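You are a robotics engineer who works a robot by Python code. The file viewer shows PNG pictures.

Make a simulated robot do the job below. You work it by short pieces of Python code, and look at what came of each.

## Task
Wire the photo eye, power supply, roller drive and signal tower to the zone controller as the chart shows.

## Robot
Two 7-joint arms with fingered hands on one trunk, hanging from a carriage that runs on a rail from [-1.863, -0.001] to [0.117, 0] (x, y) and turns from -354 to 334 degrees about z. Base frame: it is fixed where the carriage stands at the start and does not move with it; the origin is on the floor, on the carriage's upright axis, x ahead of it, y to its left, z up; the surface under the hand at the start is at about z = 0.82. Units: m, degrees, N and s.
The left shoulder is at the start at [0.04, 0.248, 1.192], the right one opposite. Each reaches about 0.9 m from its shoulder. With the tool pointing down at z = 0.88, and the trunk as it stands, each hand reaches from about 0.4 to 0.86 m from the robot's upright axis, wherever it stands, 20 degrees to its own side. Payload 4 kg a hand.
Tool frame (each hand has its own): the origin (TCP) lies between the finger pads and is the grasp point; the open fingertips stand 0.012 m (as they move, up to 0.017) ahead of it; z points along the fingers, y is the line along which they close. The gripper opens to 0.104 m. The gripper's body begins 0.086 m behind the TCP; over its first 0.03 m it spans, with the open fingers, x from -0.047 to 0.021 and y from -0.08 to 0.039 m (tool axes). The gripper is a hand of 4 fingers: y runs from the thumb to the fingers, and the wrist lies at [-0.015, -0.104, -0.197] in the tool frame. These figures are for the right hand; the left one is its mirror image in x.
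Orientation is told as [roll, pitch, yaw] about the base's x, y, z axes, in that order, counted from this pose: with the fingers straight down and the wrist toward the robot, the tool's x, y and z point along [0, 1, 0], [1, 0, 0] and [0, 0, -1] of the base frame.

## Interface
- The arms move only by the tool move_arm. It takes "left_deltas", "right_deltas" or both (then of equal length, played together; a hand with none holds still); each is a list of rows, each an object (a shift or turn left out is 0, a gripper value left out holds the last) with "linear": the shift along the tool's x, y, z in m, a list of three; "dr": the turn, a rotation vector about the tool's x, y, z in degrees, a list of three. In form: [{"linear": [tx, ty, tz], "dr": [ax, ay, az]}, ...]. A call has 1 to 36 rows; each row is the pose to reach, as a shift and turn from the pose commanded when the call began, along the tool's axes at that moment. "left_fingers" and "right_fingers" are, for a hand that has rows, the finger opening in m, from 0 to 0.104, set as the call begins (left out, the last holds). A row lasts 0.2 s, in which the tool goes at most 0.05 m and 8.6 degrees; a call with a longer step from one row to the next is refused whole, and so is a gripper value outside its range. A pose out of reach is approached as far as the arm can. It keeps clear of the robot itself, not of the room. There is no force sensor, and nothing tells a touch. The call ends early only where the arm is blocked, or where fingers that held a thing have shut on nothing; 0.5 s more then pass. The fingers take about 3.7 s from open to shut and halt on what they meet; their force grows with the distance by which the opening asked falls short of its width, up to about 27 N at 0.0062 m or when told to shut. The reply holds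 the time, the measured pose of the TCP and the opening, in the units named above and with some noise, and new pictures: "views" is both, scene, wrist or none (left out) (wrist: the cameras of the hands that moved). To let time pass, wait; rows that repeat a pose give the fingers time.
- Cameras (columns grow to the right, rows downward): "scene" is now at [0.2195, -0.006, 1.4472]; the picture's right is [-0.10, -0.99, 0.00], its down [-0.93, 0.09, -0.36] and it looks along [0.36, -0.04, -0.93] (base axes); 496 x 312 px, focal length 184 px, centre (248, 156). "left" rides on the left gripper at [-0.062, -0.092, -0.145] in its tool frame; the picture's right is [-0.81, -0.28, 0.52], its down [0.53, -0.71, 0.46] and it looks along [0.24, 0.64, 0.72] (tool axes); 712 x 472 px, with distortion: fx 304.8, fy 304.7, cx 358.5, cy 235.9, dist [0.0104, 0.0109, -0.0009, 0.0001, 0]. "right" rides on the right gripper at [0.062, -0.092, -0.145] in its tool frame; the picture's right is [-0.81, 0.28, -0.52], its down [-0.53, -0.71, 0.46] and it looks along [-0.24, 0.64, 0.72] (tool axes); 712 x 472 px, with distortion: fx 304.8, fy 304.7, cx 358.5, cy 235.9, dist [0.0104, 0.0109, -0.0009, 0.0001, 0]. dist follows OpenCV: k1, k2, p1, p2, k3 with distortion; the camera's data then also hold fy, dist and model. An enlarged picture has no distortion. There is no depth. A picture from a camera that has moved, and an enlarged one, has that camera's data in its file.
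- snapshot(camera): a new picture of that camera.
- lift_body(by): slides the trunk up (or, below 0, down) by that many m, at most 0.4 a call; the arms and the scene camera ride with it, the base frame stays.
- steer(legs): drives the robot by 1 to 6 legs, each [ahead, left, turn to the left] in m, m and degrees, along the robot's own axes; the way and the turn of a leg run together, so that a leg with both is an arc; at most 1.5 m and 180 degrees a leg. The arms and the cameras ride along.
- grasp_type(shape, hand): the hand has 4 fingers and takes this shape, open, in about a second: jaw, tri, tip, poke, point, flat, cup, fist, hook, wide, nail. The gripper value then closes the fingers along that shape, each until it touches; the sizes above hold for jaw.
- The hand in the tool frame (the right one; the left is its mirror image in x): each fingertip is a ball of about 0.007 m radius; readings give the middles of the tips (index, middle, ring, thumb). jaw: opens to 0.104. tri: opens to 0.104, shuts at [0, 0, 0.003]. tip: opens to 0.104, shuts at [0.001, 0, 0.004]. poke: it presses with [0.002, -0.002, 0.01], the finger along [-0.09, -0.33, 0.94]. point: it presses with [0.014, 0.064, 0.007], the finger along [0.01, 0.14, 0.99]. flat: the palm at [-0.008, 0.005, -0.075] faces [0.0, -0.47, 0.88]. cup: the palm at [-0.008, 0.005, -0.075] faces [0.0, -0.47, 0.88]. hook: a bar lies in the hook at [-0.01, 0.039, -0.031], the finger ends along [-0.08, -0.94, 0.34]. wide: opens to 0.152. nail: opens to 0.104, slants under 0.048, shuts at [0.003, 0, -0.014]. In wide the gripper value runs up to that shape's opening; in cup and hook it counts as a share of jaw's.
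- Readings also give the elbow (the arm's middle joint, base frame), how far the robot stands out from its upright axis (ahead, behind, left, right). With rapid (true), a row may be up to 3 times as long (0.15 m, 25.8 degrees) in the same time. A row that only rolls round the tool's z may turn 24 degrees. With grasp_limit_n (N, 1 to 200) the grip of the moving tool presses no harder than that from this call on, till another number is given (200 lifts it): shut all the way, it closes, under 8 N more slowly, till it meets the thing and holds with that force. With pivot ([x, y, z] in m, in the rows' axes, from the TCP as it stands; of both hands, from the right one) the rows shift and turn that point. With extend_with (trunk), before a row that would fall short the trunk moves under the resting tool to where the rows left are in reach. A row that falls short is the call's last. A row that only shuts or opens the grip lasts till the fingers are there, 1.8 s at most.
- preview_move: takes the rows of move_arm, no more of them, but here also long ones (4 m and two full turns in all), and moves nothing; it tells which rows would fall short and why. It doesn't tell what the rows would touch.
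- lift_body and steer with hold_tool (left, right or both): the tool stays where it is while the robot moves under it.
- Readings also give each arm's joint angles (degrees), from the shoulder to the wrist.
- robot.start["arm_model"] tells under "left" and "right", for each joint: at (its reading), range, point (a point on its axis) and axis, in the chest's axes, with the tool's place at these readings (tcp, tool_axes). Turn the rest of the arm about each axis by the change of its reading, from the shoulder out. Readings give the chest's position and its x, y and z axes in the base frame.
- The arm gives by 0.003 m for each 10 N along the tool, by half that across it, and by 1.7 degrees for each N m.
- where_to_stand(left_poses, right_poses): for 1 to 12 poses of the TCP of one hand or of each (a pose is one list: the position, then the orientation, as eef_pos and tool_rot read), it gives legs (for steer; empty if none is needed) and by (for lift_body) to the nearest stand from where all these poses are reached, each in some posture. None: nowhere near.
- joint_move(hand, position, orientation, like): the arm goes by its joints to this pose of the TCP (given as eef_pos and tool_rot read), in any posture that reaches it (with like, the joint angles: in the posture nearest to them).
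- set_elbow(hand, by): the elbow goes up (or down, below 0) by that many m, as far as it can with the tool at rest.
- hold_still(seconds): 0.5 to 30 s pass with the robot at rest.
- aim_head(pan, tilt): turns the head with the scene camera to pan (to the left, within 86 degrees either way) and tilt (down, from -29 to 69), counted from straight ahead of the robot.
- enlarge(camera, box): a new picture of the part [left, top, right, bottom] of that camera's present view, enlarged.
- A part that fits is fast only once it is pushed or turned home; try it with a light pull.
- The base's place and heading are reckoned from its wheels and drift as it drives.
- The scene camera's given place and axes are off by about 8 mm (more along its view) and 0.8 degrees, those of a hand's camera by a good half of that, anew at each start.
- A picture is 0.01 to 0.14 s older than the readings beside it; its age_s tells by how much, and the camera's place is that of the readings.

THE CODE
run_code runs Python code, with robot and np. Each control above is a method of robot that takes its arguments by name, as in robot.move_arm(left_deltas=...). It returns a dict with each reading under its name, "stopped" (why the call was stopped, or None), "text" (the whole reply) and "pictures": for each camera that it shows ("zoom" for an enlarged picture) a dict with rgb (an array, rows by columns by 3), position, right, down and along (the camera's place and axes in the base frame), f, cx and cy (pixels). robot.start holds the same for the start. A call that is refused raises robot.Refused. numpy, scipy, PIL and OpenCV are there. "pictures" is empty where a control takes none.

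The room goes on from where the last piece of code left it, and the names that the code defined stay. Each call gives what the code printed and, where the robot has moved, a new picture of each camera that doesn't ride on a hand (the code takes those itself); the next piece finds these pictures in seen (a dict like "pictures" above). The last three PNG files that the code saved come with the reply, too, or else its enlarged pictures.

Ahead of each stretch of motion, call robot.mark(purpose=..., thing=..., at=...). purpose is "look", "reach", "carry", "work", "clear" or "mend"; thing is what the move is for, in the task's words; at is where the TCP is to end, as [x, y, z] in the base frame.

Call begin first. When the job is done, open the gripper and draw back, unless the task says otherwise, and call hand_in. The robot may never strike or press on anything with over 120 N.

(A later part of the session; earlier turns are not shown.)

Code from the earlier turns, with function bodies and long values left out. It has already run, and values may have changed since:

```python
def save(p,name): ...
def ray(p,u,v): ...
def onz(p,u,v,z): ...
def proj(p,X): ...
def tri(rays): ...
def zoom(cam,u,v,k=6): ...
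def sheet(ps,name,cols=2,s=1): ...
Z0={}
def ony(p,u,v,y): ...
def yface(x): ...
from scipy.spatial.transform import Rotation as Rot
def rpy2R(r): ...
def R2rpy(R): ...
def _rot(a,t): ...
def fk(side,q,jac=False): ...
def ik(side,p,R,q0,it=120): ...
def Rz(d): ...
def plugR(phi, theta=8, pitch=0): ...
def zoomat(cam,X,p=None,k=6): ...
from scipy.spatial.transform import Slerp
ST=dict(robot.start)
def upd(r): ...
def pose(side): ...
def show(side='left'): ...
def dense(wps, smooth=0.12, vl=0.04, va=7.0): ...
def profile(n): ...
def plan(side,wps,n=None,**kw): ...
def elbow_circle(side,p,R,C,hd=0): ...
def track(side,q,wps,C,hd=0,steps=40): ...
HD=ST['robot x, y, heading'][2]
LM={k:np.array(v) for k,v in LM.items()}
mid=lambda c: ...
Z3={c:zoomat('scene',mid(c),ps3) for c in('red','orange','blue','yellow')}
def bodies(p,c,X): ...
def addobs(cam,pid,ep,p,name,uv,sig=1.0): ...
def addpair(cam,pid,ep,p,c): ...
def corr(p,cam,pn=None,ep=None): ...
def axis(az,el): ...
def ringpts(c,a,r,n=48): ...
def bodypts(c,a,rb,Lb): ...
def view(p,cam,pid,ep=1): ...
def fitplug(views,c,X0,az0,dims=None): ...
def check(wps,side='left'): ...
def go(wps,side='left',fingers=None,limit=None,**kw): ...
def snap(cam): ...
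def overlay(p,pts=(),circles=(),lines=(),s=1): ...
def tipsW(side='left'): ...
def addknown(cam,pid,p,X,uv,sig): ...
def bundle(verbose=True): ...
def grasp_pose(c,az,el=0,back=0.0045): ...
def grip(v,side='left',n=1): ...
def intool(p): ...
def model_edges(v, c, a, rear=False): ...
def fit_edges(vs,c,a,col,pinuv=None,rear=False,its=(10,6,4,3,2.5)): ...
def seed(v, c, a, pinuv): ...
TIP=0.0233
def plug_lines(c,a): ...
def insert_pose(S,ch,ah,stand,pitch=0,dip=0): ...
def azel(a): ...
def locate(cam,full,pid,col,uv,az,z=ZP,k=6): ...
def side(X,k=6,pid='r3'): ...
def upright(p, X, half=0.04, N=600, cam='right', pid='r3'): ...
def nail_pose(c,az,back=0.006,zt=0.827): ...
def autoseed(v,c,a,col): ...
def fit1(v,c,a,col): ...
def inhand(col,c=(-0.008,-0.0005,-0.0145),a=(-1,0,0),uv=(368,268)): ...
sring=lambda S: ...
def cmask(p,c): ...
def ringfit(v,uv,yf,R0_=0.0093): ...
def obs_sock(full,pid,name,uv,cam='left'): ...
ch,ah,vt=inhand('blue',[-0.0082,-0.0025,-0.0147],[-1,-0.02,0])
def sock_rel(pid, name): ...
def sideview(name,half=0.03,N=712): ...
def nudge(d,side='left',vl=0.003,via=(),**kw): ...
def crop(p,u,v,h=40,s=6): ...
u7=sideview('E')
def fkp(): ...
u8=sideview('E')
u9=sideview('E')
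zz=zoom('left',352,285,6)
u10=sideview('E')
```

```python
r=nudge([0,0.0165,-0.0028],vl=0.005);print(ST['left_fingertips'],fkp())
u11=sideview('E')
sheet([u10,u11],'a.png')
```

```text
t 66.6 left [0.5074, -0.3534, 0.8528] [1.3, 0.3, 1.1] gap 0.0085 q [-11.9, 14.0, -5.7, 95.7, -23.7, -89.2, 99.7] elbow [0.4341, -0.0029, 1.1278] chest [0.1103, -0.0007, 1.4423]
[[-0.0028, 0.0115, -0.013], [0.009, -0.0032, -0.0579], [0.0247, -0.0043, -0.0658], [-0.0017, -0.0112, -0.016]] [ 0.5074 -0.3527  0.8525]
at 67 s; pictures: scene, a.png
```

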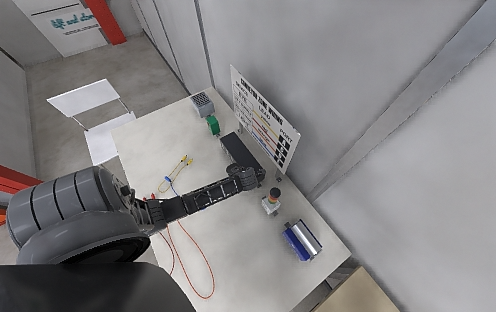

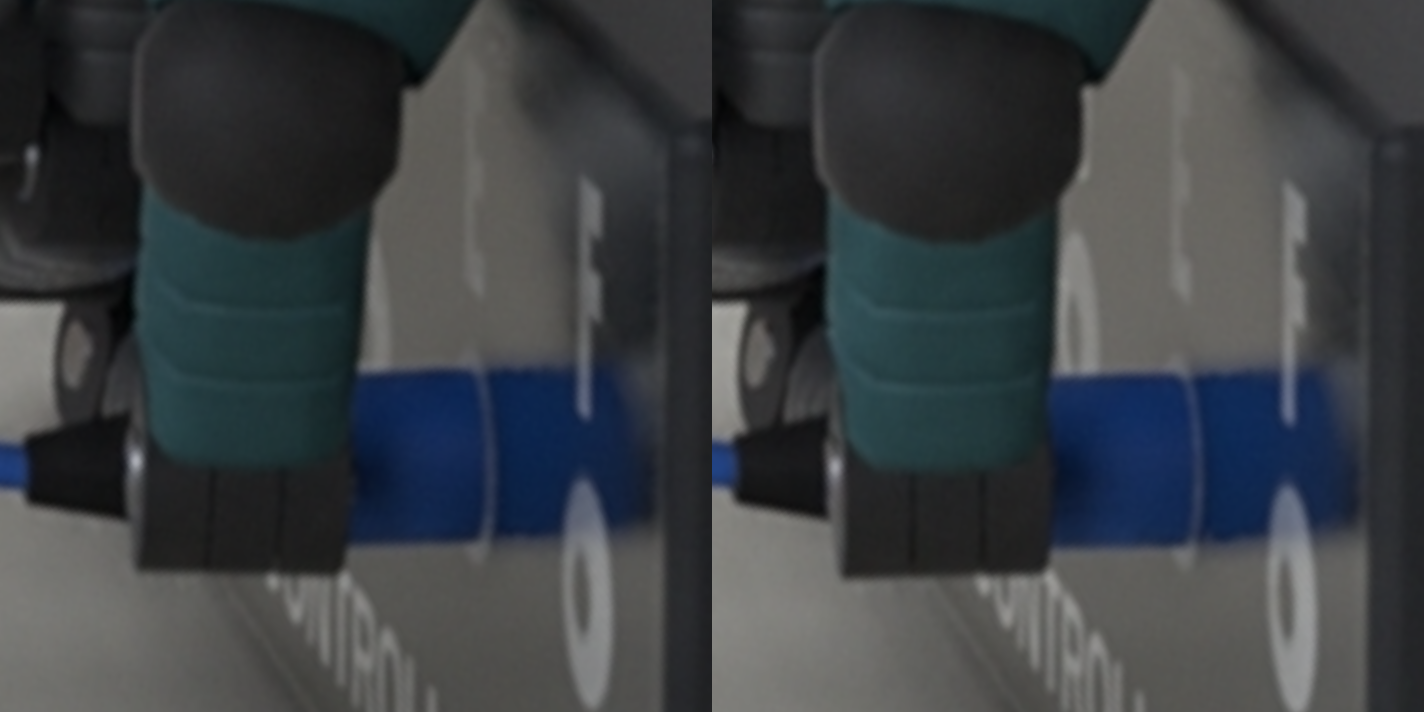

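```python
robot.mark(purpose='clear',thing='blue lead plug in port E',at=[0.507,-0.33,0.89])
r=grip(0.026)
ps8=snap('scene');z1=zoomat('scene',np.array([0.66,-0.06,0.83]),corr(ps8,'scene'),4);z2=side(np.array([0.66,-0.04,0.83]))
sheet([z1,z2,sideview('E',0.03,475),snap('right')],'a.png')
```

```text
t 68.0 left [0.5075, -0.3506, 0.8515] [1.5, 0.2, 1.2] gap 0.0265 q [-12.1, 14.0, -5.7, 95.8, -23.8, -89.3, 99.7] elbow [0.4348, 0.0016, 1.1287] chest [0.1104, -0.0003, 1.4423]
[[-0.0023, 0.0201, -0.0141], [0.0083, -0.0038, -0.0477], [0.0255, -0.0073, -0.0557], [-0.0023, -0.0207, -0.0148]]
at 68 s; pictures: scene, a.png
```

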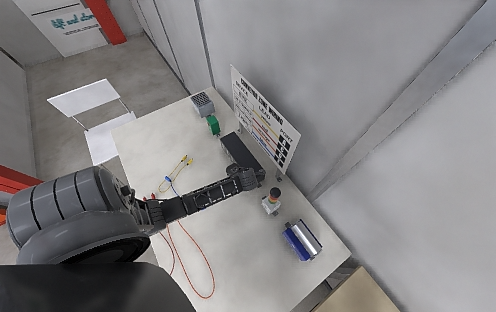

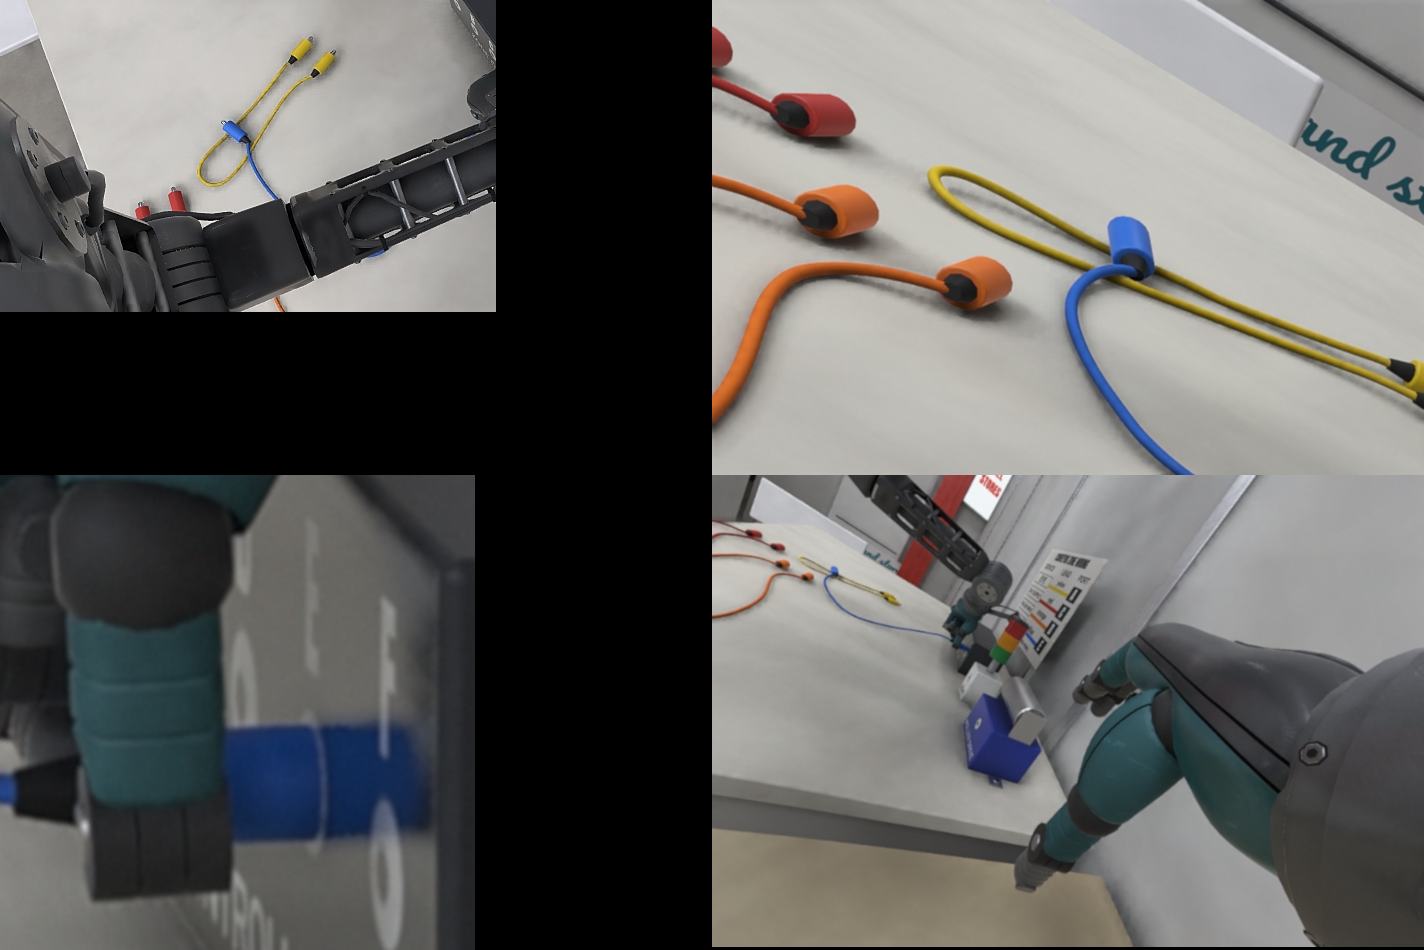

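```python
GN=np.array([-0.0022,-0.0012,-0.0145])
def nail_pose(c,az,el=0,back=0.009,dz=0.0,th=0):
    R=plugR(az,el+th,0);g=np.array(c)-axis(az,el)*back+[0,0,dz];return g-R@GN,R
c1=np.array([0.7051,-0.0585,0.831]);g,Rg=nail_pose(c1,27,8.6)
p0,Rr=pose('left')
w=[(p0+[0,0.015,0.05],Rr),(g+[-0.02,-0.03,0.05],Rz(-12)@Rg),(g+[0,0,0.028],Rg)];check(w)
print(robot.preview_move(left_deltas=plan('left',w,smooth=0.05))['text'][:200])
robot.mark(purpose='reach',thing='blue lead, other plug',at=g.round(4).tolist())
r=go(w,smooth=0.05)
def measure(col,c,az,el=0):
    p0,Rr=pose('left');full=snap('left');ct=Rr.T@(np.array(c)-p0);uv=proj(intool(full),ct)[0]
    vt=intool(zoom('left',*uv,6));ct,at_,e,n=fit1(vt,ct,Rr.T@axis(az,el),col);cw=p0+Rr@ct
    print('plug',cw,azel(Rr@at_),round(e,2),n);return cw,azel(Rr@at_),overlay(vt,lines=plug_lines(ct,at_)),full,(e<0.5 and n>40)
cw,(az,el),im,full,ok=measure('blue',c1,27,8.6)
sheet([im,full,sideview('E',0.03,475),upright(side(c1+[0,0,0.02]),c1+[0,0,0.02],0.05,475)],'a.png')
```

```text
pred q [ -10.    5.   56.   82.  -15. -109.  150.] margins [ 46.  24.  91.  37. 139.   5.  22.] elbow min [ 0.38 -0.    1.12] max [0.44 0.04 1.13]
every row is in reach
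left fingertips at the last pose, as now bent (base frame): [[0.687, -0.044, 0.857], [0.685, -0.072, 0.889], [0.67, -0.083, 0.894], [0.706, -0.08, 0.858]]
t 72.3 left [0.6957, -0.0624, 0.8424] [-8.5, 0.3, 116.9] gap 0.0265 q [-11.2, 5.5, 54.6, 82.5, -12.3, -109.0, 151.1] elbow [0.4158, 0.0075, 1.1208] chest [0.1104, -0.0003, 1.442]
plug [ 0.7041 -0.0583  0.8298] [20.5634  9.6023] 0.24 77
at 72 s; pictures: scene, a.png
```

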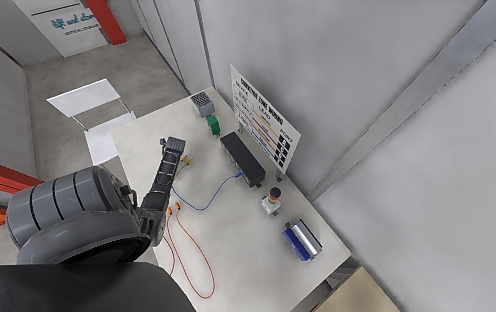

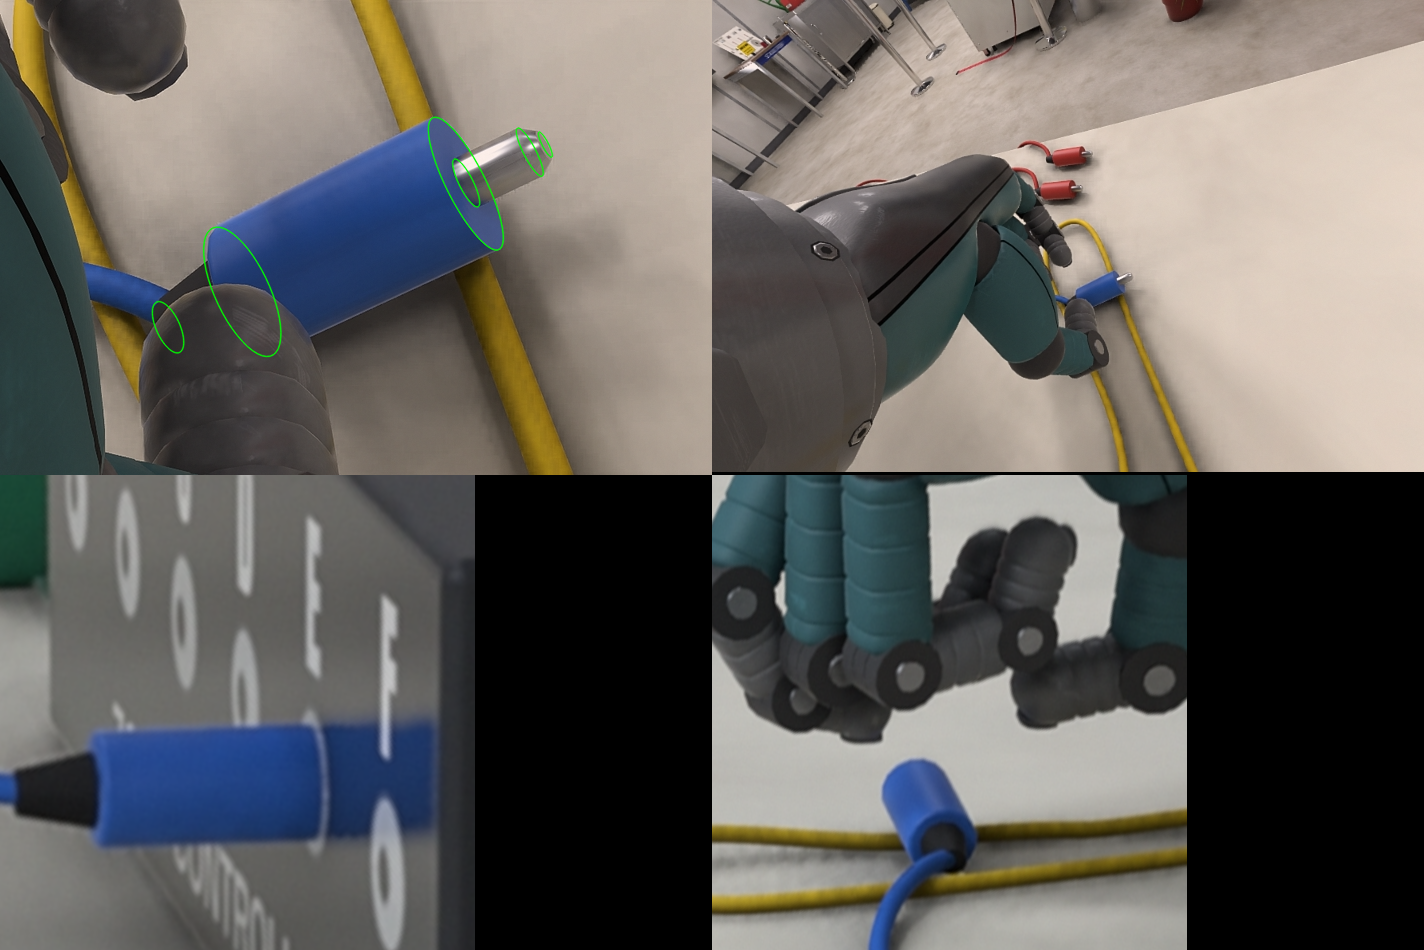

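```python
def descend(col,cw,az,el,back=0.009,dz=-0.0012,th=0):
    g,Rg=nail_pose(cw,az,el,back,dz,th);w=[(g+[0,0,0.018],Rg),(g,Rg)];check(w);go(w,vl=0.01)
    return inhand(col,[-0.0022-back,-0.001,-0.015],uv=(375,266))
def close(col,c,a,lim=5,d=(0,0,0)):
    r=upd(robot.move_arm(left_deltas=[dict(linear=list(d))],left_fingers=0.0,grasp_limit_n=lim));show();print(ST['left_fingertips']);return inhand(col,c,a,uv=(375,266))
ch,ah,vt=descend('blue',cw,az,el);ims=[overlay(vt,lines=plug_lines(ch,ah))]
if abs(ch[2]+0.015)<0.0013 and abs(ch[0]+0.011)<0.0016:
    ch,ah,vt=close('blue',ch,ah);ims.append(overlay(vt,lines=plug_lines(ch,ah)))
sheet(ims+[upright(side(c1+[0,0,0.02]),c1+[0,0,0.01],0.05,475)],'a.png')
```

```text
pred q [ -12.    6.   51.   78.  -14. -102.  150.] margins [ 53.  28.  92.  61. 150.   6.  21.] elbow min [0.41 0.01 1.12] max [0.41 0.02 1.12]
t 73.6 left [0.6974, -0.0594, 0.8132] [-9.7, -0.3, 110.6] gap 0.0265 q [-12.0, 5.5, 51.5, 78.0, -14.1, -102.1, 150.0] elbow [0.4145, 0.0094, 1.1219] chest [0.1104, -0.0003, 1.442]
in hand [-10.5285  -2.1805 -16.7748] [-1.      0.001   0.0053] 0.06 76 tip [-33.8282  -2.1576 -16.6519]
at 74 s; pictures: scene, a.png
```

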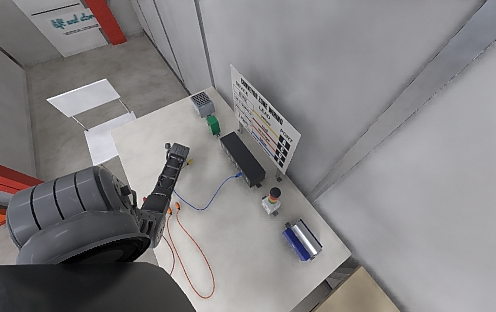

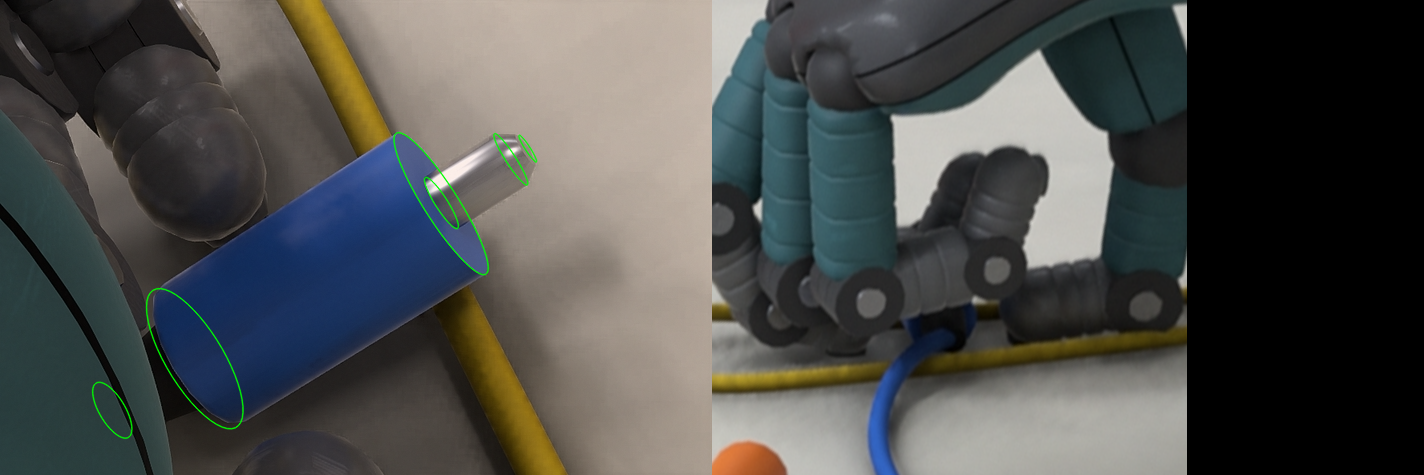

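```python
ch,ah,vt=close('blue',ch,ah,d=(0.0005,0,-0.0012));ims=[overlay(vt,lines=plug_lines(ch,ah))]
def carry(name,col,ch,ah,pitch=0,dip=1,stand=0.075,via=(),thing=''):
    p0,Rr=pose('left');pi,Ri=insert_pose(LM[name],ch,ah,stand,pitch,dip)
    w=[(p0+[0,0,0.055],Rr)]+list(via)+[(pi+[0,0.03,0.012],Ri),(pi,Ri)];check(w)
    robot.mark(purpose='carry',thing=thing,at=(pi-[0,stand+0.009,0]).round(4).tolist())
    r=go(w,smooth=0.05,vl=0.03);print(ST['left_fingertips'])
    return inhand(col,ch,ah,uv=(375,266))
if abs(ch[2]+0.015)<0.002 and abs(ah[0])>0.99 and ST['left_finger_gap']>0.009:
    ch,ah,vt=carry('light','blue',ch,ah,thing='blue lead plug to the signal tower');ims.append(overlay(vt,lines=plug_lines(ch,ah)))
    pl9=snap('left');ims.append(pl9);ims.append(snap('right'))
sheet(ims,'a.png')
```

```text
t 74.3 left [0.6961, -0.0591, 0.8145] [-9.7, -0.3, 110.7] gap 0.0148 q [-12.1, 5.3, 51.4, 78.5, -14.2, -102.4, 150.0] elbow [0.4101, 0.0146, 1.1259] chest [0.1104, -0.0003, 1.442]
[[-0.003, 0.012, -0.0132], [0.0085, -0.0036, -0.0473], [0.025, -0.0067, -0.0549], [-0.0018, -0.0164, -0.0156]]
in hand [-11.8371  -3.2281 -15.5539] [-0.9985  0.0546  0.0032] 0.03 75 tip [-35.1023  -1.9567 -15.4804]
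pred q [-23.   0. -24. 102. -43. -95. 111.] margins [ 33.  18.  95.  32. 120.   5.  22.] elbow min [0.34 0.01 1.12] max [0.41 0.11 1.15]
t 78.9 left [0.3083, -0.2716, 0.8497] [0.6, 0.0, -3.0] gap 0.0093 q [-19.2, 6.3, -29.7, 101.6, -36.8, -99.4, 116.4] elbow [0.3818, 0.044, 1.1286] chest [0.1104, -0.0004, 1.4424]
[[-0.0045, 0.0108, -0.0131], [0.0083, -0.0025, -0.0568], [0.0245, -0.0053, -0.0644], [-0.0033, -0.0139, -0.0145]]
in hand [-12.2119  -2.6479 -13.5055] [-0.9994  0.018   0.0312] 0.24 73 tip [-35.4968  -2.2282 -12.7792]
at 79 s; pictures: scene, a.png
```

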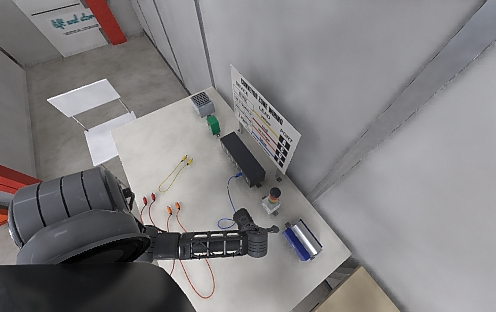

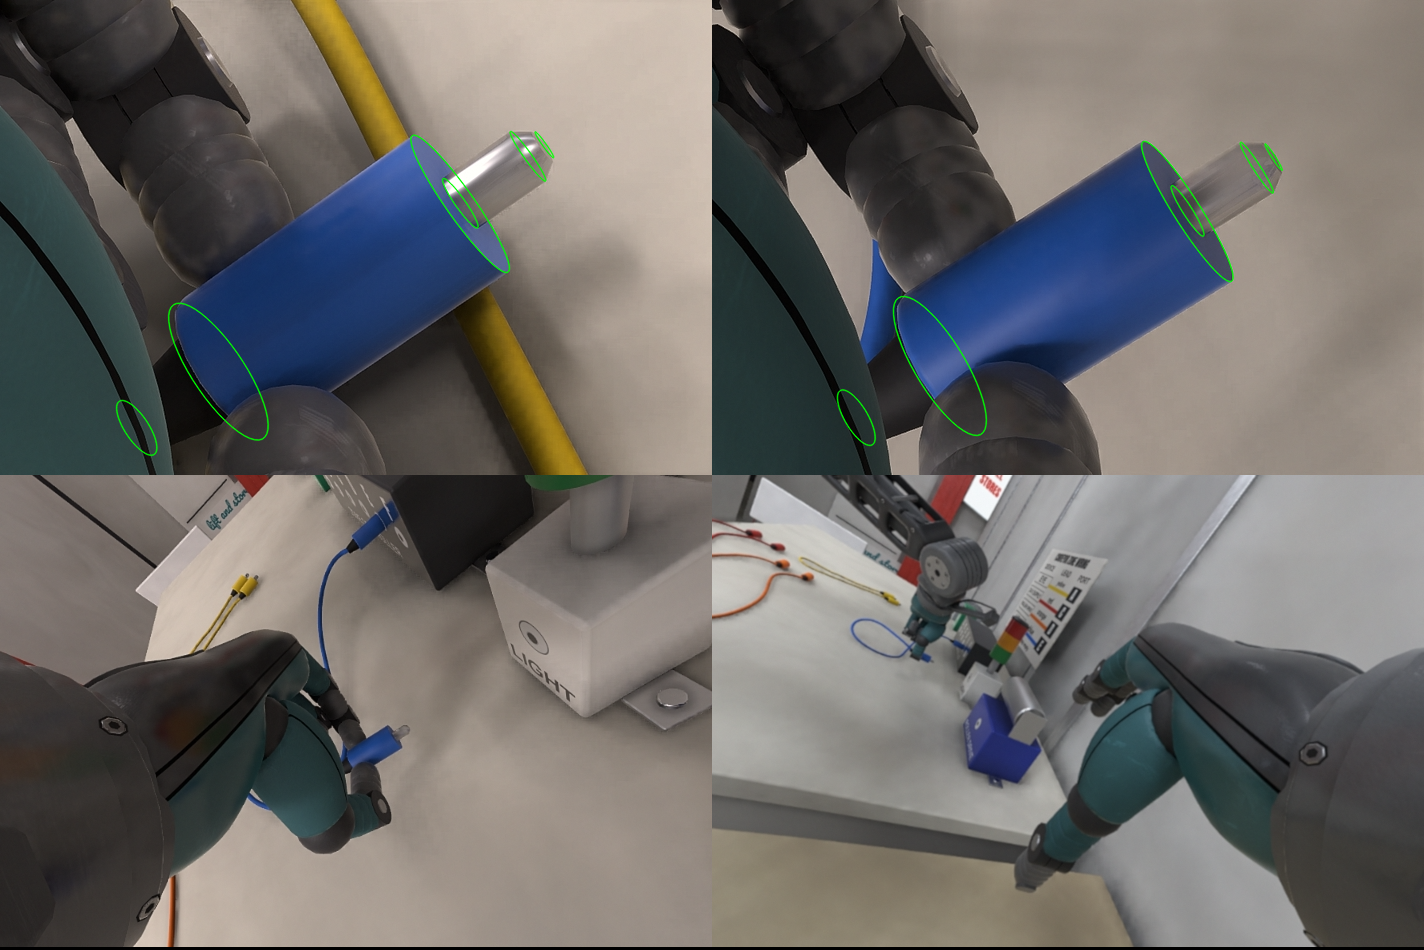

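```python
RR0=0.00914
def sock_now(name,uv=None):
    p0,Rr=pose('left');full=snap('left')
    def W(p):
        q=intool(p);q.update(position=p0+Rr@q['position'],right=Rr@q['right'],down=Rr@q['down'],along=Rr@q['along']);return q
    if uv is None: uv=proj(corr(full,'left'),LM[name])[0]
    v=W(zoom('left',*uv));o,d=ray(W(full),*uv);Sz=o+d*(LM[name][2]-o[2])/d[2]
    c,Cc,rr,e=ringfit(v,proj(v,Sz)[0],Sz[1],0.0091)
    Sr=o+(Cc-o)*RR0/rr;Sz=o+(Cc-o)*(LM[name][2]-o[2])/(Cc[2]-o[2])
    print('socket by size',Sr,'by height',Sz,'map',LM[name],'fit',round(e,2));return Sr,Sz,overlay(v,lines=[ringpts(Cc,np.array([0,1.,0]),rr)],pts=[Cc])
Sr,Sz,im=sock_now('light',(533,162))
if np.linalg.norm(Sr-Sz)<0.004:
    pi,Ri=insert_pose(0.35*Sr+0.65*Sz,ch,ah,0.004,0,1)
    w=[(pi+[0,0.03,0],Ri),(pi,Ri)];check(w);print(pi,R2rpy(Ri));r=go(w,vl=0.018)
u1=sideview('light');sheet([u1,sideview('light',0.08),im,snap('left')],'a.png')
```

```text
socket by size [ 0.3016 -0.3801  0.8681] by height [ 0.3036 -0.3812  0.8653] map [ 0.3065 -0.3799  0.8653] fit 0.59
pred q [  -9.    3.  -27.   93.  -36. -100.  115.] margins [ 47.  26. 117.  42. 127.  15.  56.] elbow min [ 0.36 -0.01  1.12] max [0.38 0.04 1.13]
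[ 0.3057 -0.3415  0.853 ] [-0.7866  0.0109 -1.032 ]
t 80.8 left [0.3079, -0.3397, 0.8519] [-0.5, 0.1, -1.1] gap 0.0093 q [-9.4, 2.1, -26.7, 93.3, -36.0, -99.4, 114.3] elbow [0.3583, -0.0099, 1.1164] chest [0.1103, -0.0003, 1.4424]
at 81 s; pictures: scene, a.png
```

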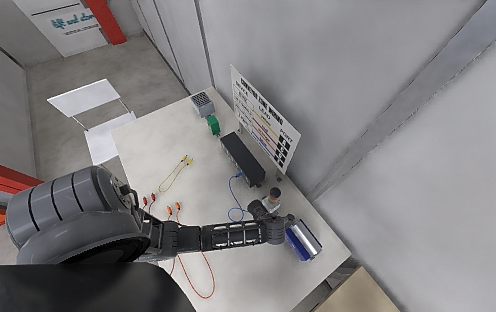

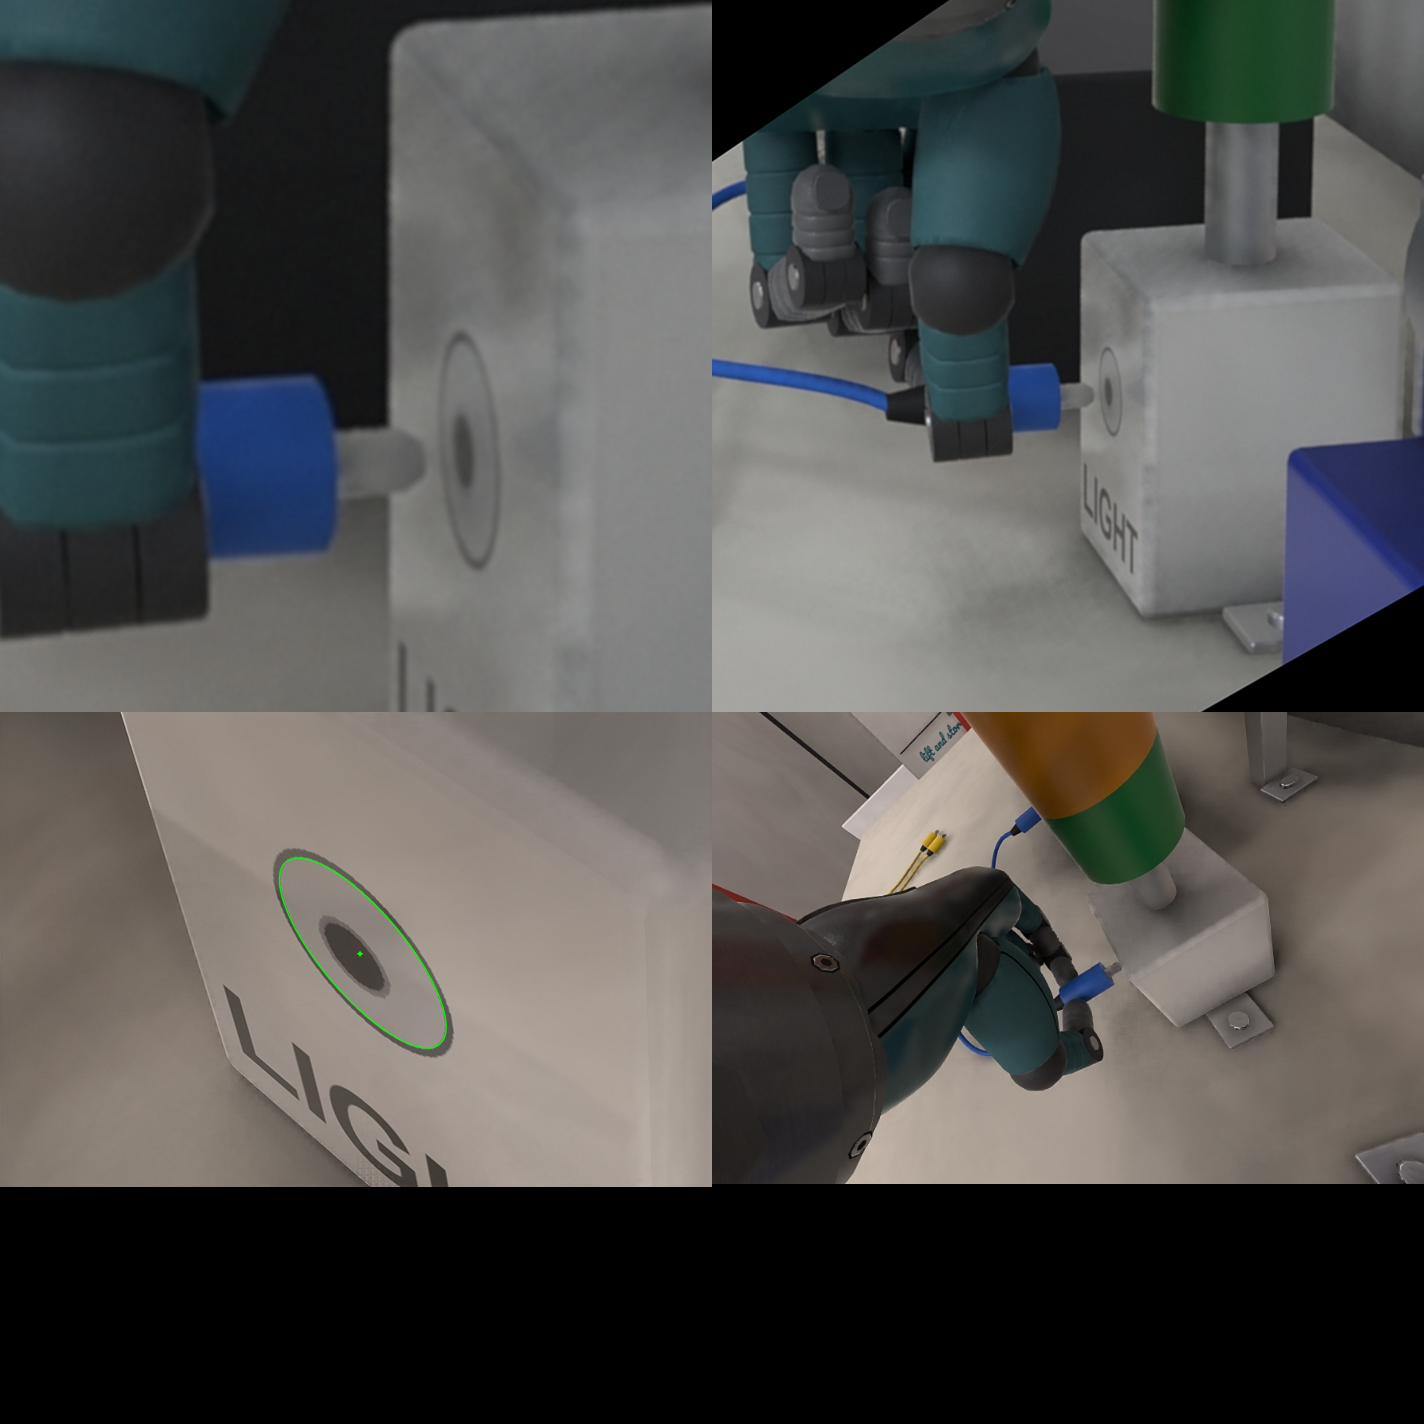

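```python
def Wv(p,ps=None):
    p0,Rr=ps or pose('left');q=intool(p);q.update(position=p0+Rr@q['position'],right=Rr@q['right'],down=Rr@q['down'],along=Rr@q['along']);return q
b0=onz(Wv(pl9,(np.array([0.3083,-0.2716,0.8497]),rpy2R([0.6,0,-3.0]))),671.5,221.5,0.826)
pl10=snap('left');b1=onz(Wv(pl10),526.5,309,0.826);print(b0,b1)
ch,ah,vt=inhand('blue',ch,ah,uv=(375,266));p0,Rr=pose('left')
print('tip',p0+Rr@(ch+ah*TIP),azel(Rr@ah),'socket now',Sz+b1-b0,Sr+b1-b0)
print('bolt by scene',onz(view(Z0['light'],'scene','s0',0),751-496,548-312,0.826),onz(view(Z3['light'],'scene','s3'),302,818-624,0.826),LM['light'])
sheet([crop(pl9,650,222),crop(pl10,526,309),overlay(vt,lines=plug_lines(ch,ah))],'a.png')
```

```text
[ 0.2615 -0.4108  0.826 ] [ 0.2625 -0.4086  0.826 ]
in hand [-12.2224  -2.66   -13.5562] [-0.9994  0.0187  0.0293] 0.24 72 tip [-35.5083  -2.2237 -12.8734]
tip [ 0.305  -0.375   0.8651] [-90.029   -1.1812] socket now [ 0.3045 -0.3789  0.8653] [ 0.3026 -0.3778  0.8681]
bolt by scene [ 0.2651 -0.4094  0.826 ] [ 0.2643 -0.4096  0.826 ] [ 0.3065 -0.3799  0.8653]
crop origin 590 182 scale 6
crop origin 466 269 scale 6
at 81 s; pictures: a.png
```

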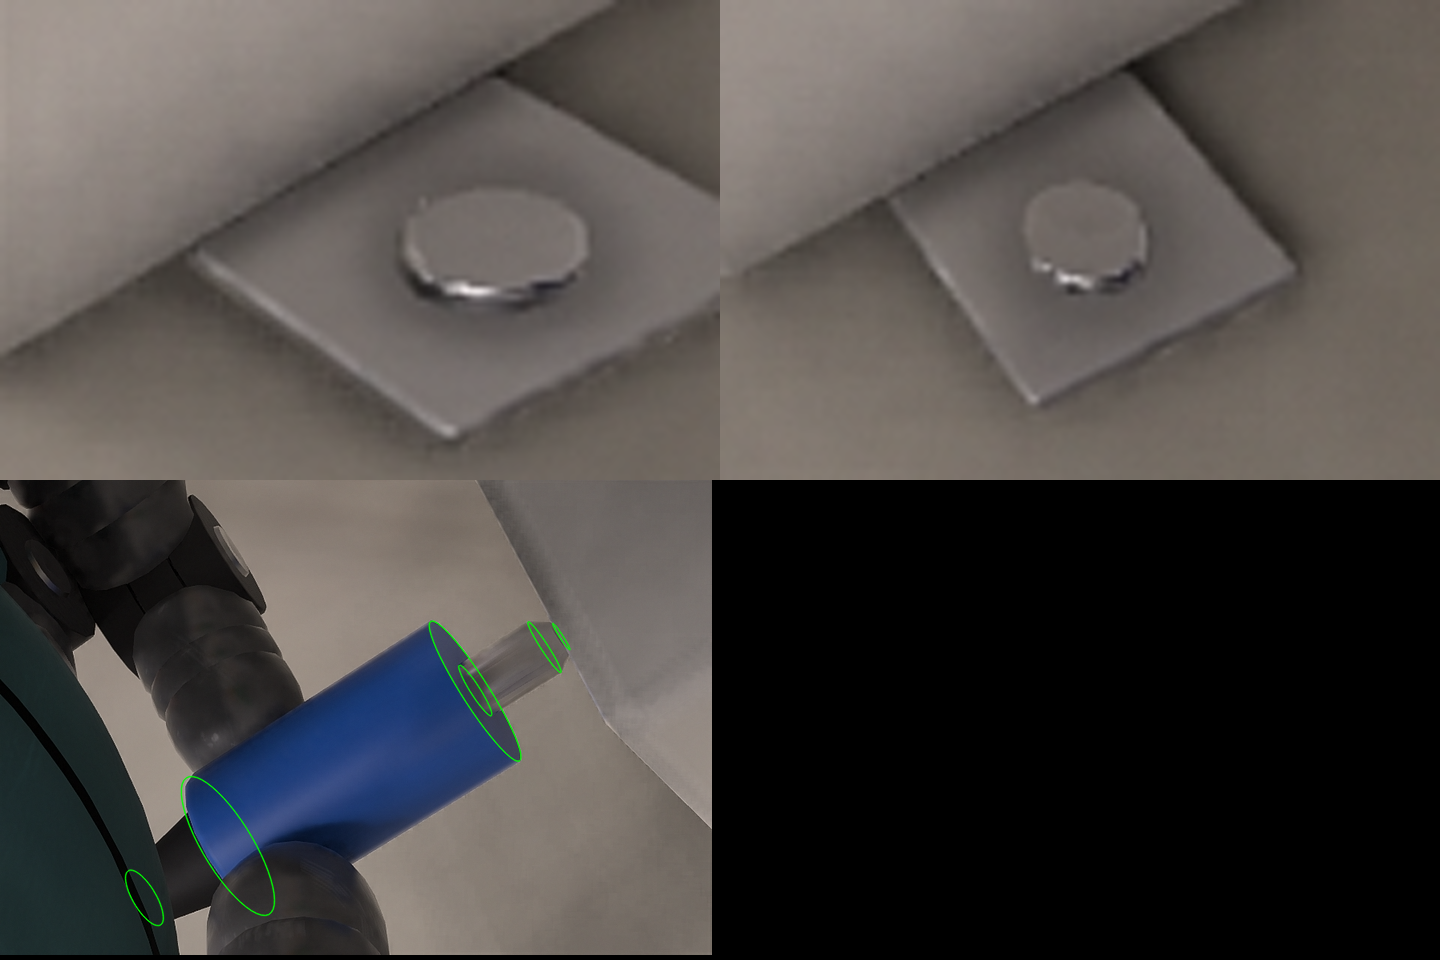

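```python
def push(name,gap,dx=0,dz=0,over=0.0105,sag=(0,0.002),thing=''):
    p0,Rr=pose('left');print('before',fkp(),ST['chest position'])
    robot.mark(purpose='work',thing=thing,at=(p0+[dx,-gap-0.009,dz]).round(4).tolist())
    tot=gap+0.009+over;ys=np.r_[np.linspace(0,gap+0.0035,4)[1:],np.linspace(gap+0.0035,tot,6)[1:],tot];rows=[]
    for y in ys:
        f=min(1,y/max(gap-0.001,0.001));s=np.interp(y,[gap+0.0035,gap+0.012,tot],[0,0.75,1])
        rows.append(dict(linear=(Rr.T@np.array([dx*f+sag[0]*s,-y,dz*f+sag[1]*s])).round(5).tolist()))
    upd(robot.move_arm(left_deltas=rows,left_fingers=0.0,grasp_limit_n=25));show();print(ST['left_fingertips'],fkp())
push('light',0.0039,0,0.0006,thing='blue lead plug into the signal tower')
u2=sideview('light');sheet([u1,u2,overlay(intool(zoom('left',375,266)),lines=plug_lines(ch,ah))],'a.png')
```

```text
before [ 0.3068 -0.3398  0.8527] [0.1103, -0.0003, 1.4424]
t 82.7 left [0.3093, -0.3554, 0.8525] [-0.1, 0.2, -0.9] gap 0.008 q [-6.2, 2.0, -26.6, 90.9, -34.7, -100.0, 113.9] elbow [0.3575, -0.0288, 1.1167] chest [0.112, 0.002, 1.4406]
[[-0.0037, 0.0097, -0.0135], [0.0084, -0.0028, -0.0588], [0.0243, -0.0045, -0.0649], [-0.0007, -0.0125, -0.0163]] [ 0.3083 -0.3583  0.853 ]
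at 83 s; pictures: scene, a.png
```

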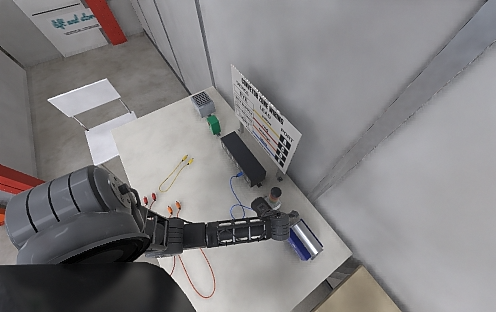

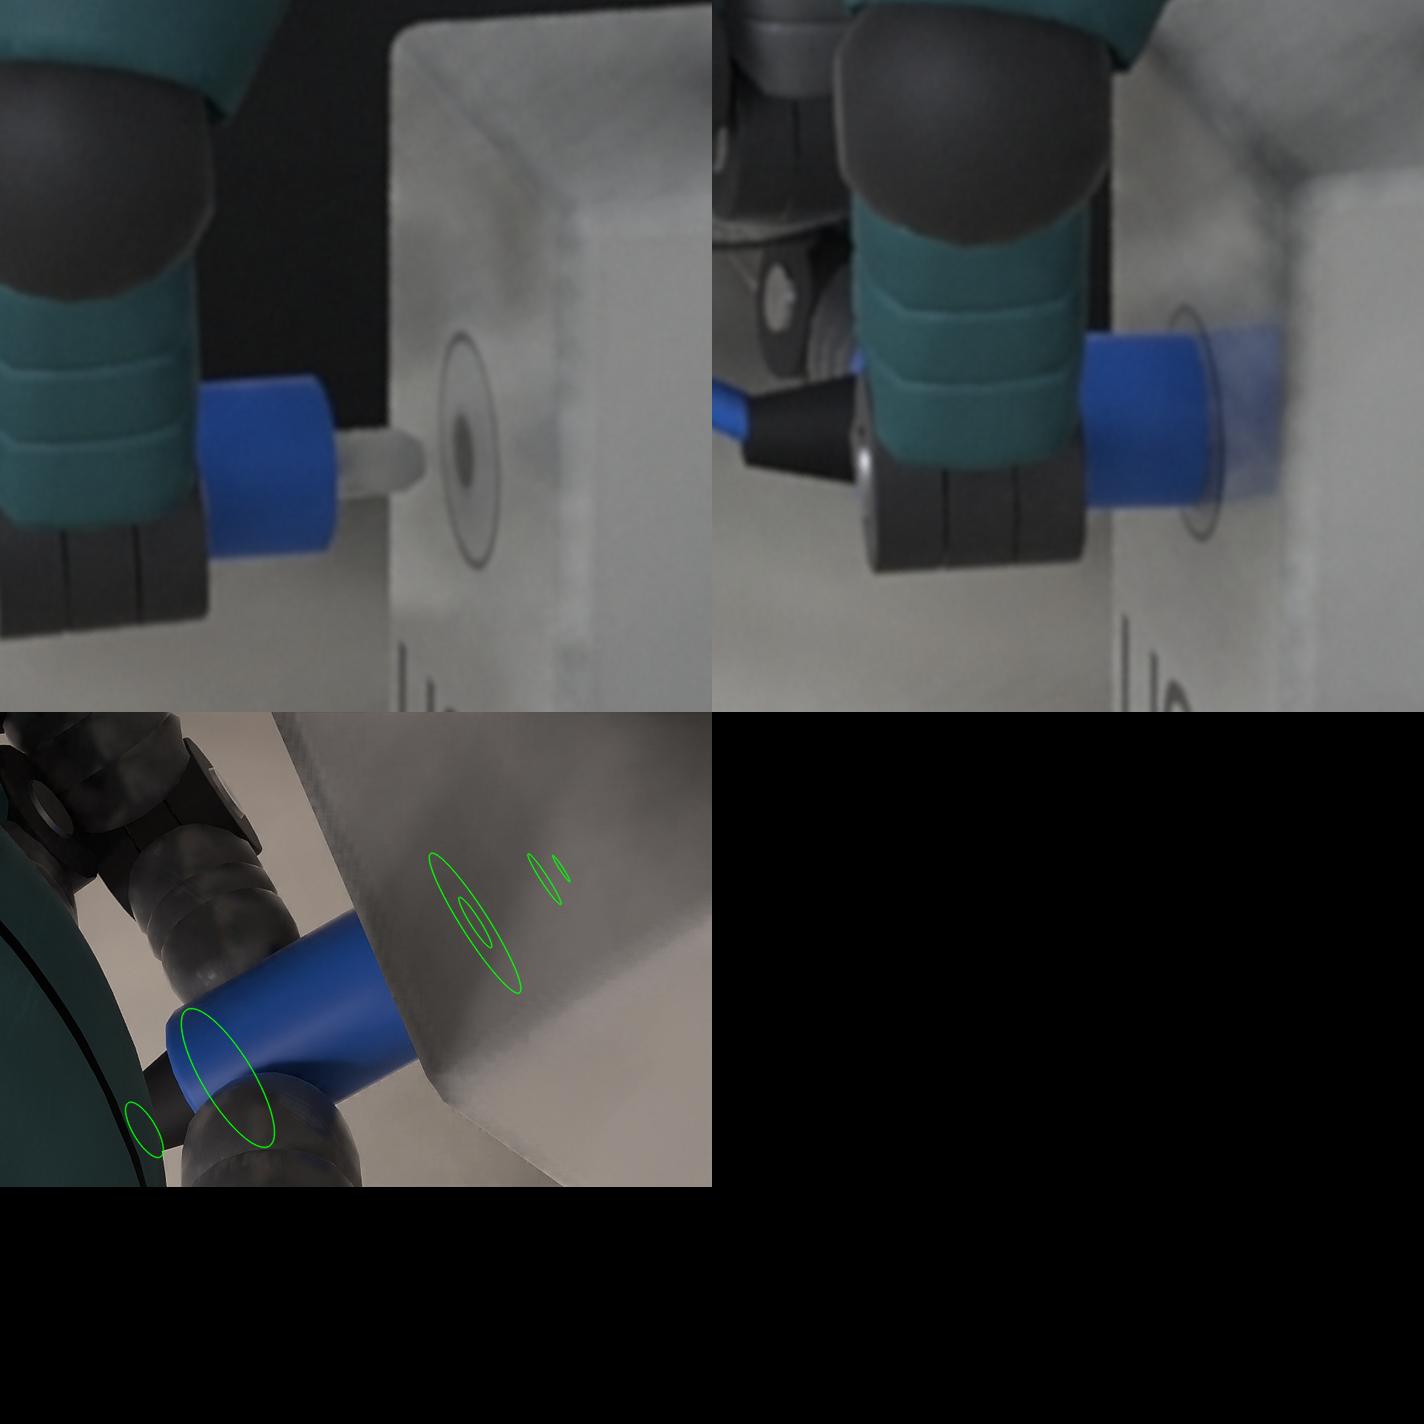

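```python
r=nudge([0,0.012,-0.003],vl=0.005);print(ST['left_fingertips'],fkp())
u3=sideview('light')
ps9=snap('scene');z1=zoomat('scene',np.array([0.6,-0.1,0.83]),corr(ps9,'scene'),2.5)
sheet([u2,u3,z1],'a.png')
```

```text
t 83.7 left [0.307, -0.3529, 0.8536] [-0.7, 0.1, -1.1] gap 0.008 q [-7.3, 2.1, -26.7, 91.7, -35.0, -99.5, 114.3] elbow [0.358, -0.026, 1.1152] chest [0.1119, 0.0001, 1.4405]
[[-0.0037, 0.0097, -0.0135], [0.0084, -0.0028, -0.0588], [0.0243, -0.0045, -0.0649], [-0.0032, -0.0131, -0.0153]] [ 0.3071 -0.3527  0.8515]
at 84 s; pictures: scene, a.png
```

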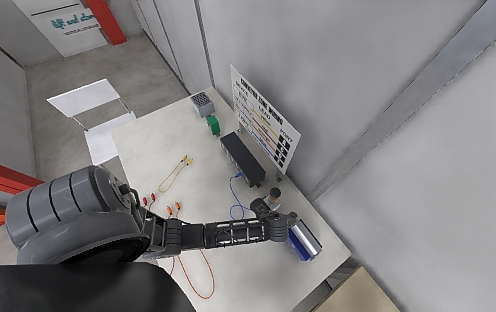

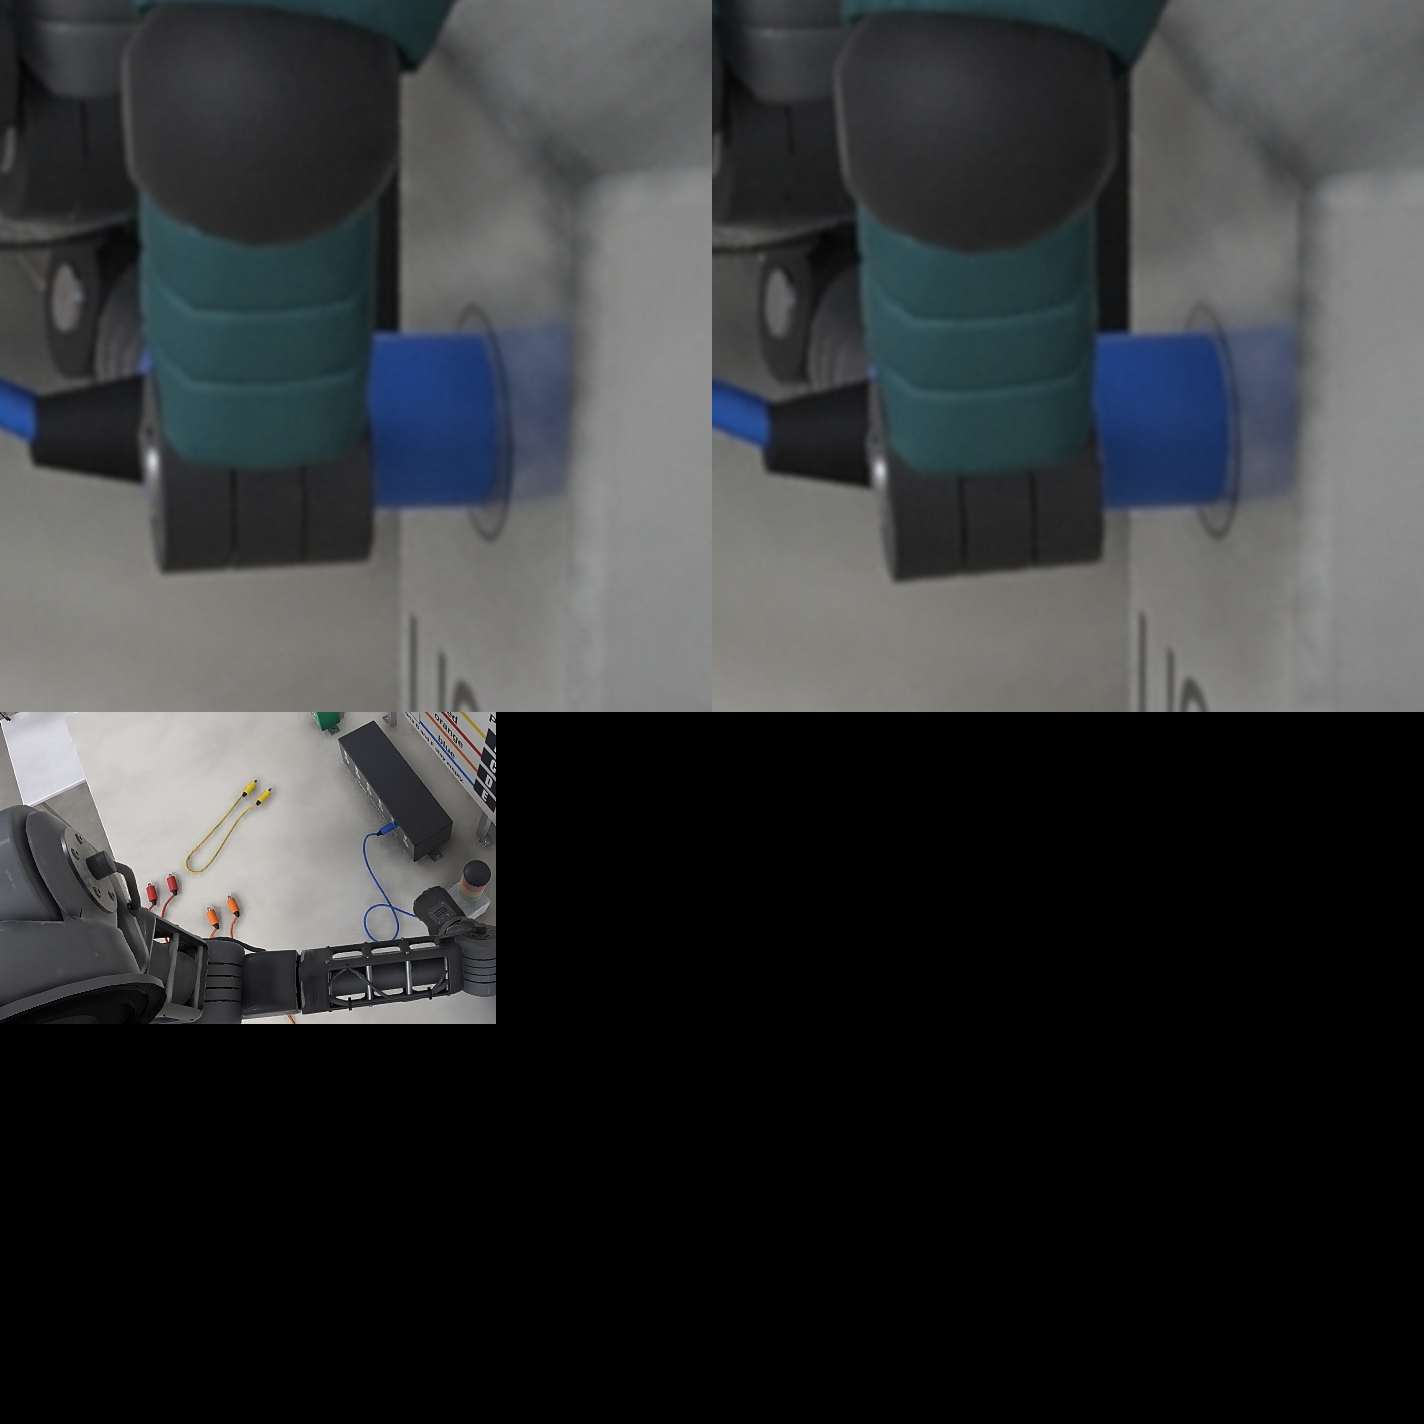

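```python
def leave_and_hover(col,c,az,el=0,th=0,thing='',left='',up=(0,0.015,0.05),h=0.028,op=0.021):
    p0,Rr=pose('left');robot.mark(purpose='clear',thing=left,at=(p0+up).round(4).tolist())
    grip(op);p0,Rr=pose('left');g,Rg=nail_pose(c,az,el,th=th)
    d=p0-g;d[2]=0;d=d/np.linalg.norm(d)*0.04;Rm=Slerp([0,1],Rot.from_matrix([Rg,Rr]))(0.12).as_matrix()
    w=[(p0+up,Rr),(g+d+[0,0,h+0.025],Rm),(g+[0,0,h],Rg)]
    if check(w)<-3: print('tight joints');print(robot.preview_move(left_deltas=plan('left',w,smooth=0.05))['text'][:200]);return None
    robot.mark(purpose='reach',thing=thing,at=g.round(4).tolist());go(w,smooth=0.05)
    return measure(col,c,az,el)
c1=np.array([0.5497,-0.046,0.828])
cw,(az,el),im,full,ok=leave_and_hover('orange',c1,1,thing='orange lead plug',left='blue lead plug in the signal tower')
sheet([im,full,sideview('light',0.03,475),upright(side(c1+[0,0,0.02]),c1+[0,0.01,0.02],0.06,475)],'a.png')
```

```text
t 85.0 left [0.3075, -0.3514, 0.8526] [-0.5, 0.1, -1.1] gap 0.0219 q [-7.4, 2.2, -26.8, 91.8, -35.1, -99.6, 114.2] elbow [0.358, -0.026, 1.1152] chest [0.1117, 0.0003, 1.4406]
[[-0.0034, 0.0178, -0.0143], [0.0086, -0.0033, -0.0473], [0.025, -0.0072, -0.0559], [-0.0023, -0.018, -0.0155]]
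pred q [ -33.   -9.   33.  108.  -10. -106.  145.] margins [ 31.  14. 114.  29. 128.   4.  27.] elbow min [ 0.32 -0.02  1.12] max [0.36 0.12 1.16]
t 88.9 left [0.5378, -0.0453, 0.8395] [-0.1, 0.2, 91.0] gap 0.0217 q [-37.4, -1.4, 26.9, 107.5, -0.9, -106.4, 153.2] elbow [0.3642, 0.1384, 1.1688] chest [0.1117, 0.0004, 1.4405]
plug [ 0.5491 -0.0464  0.8272] [-0.5746 -0.1555] 0.19 77
at 89 s; pictures: scene, a.png
```

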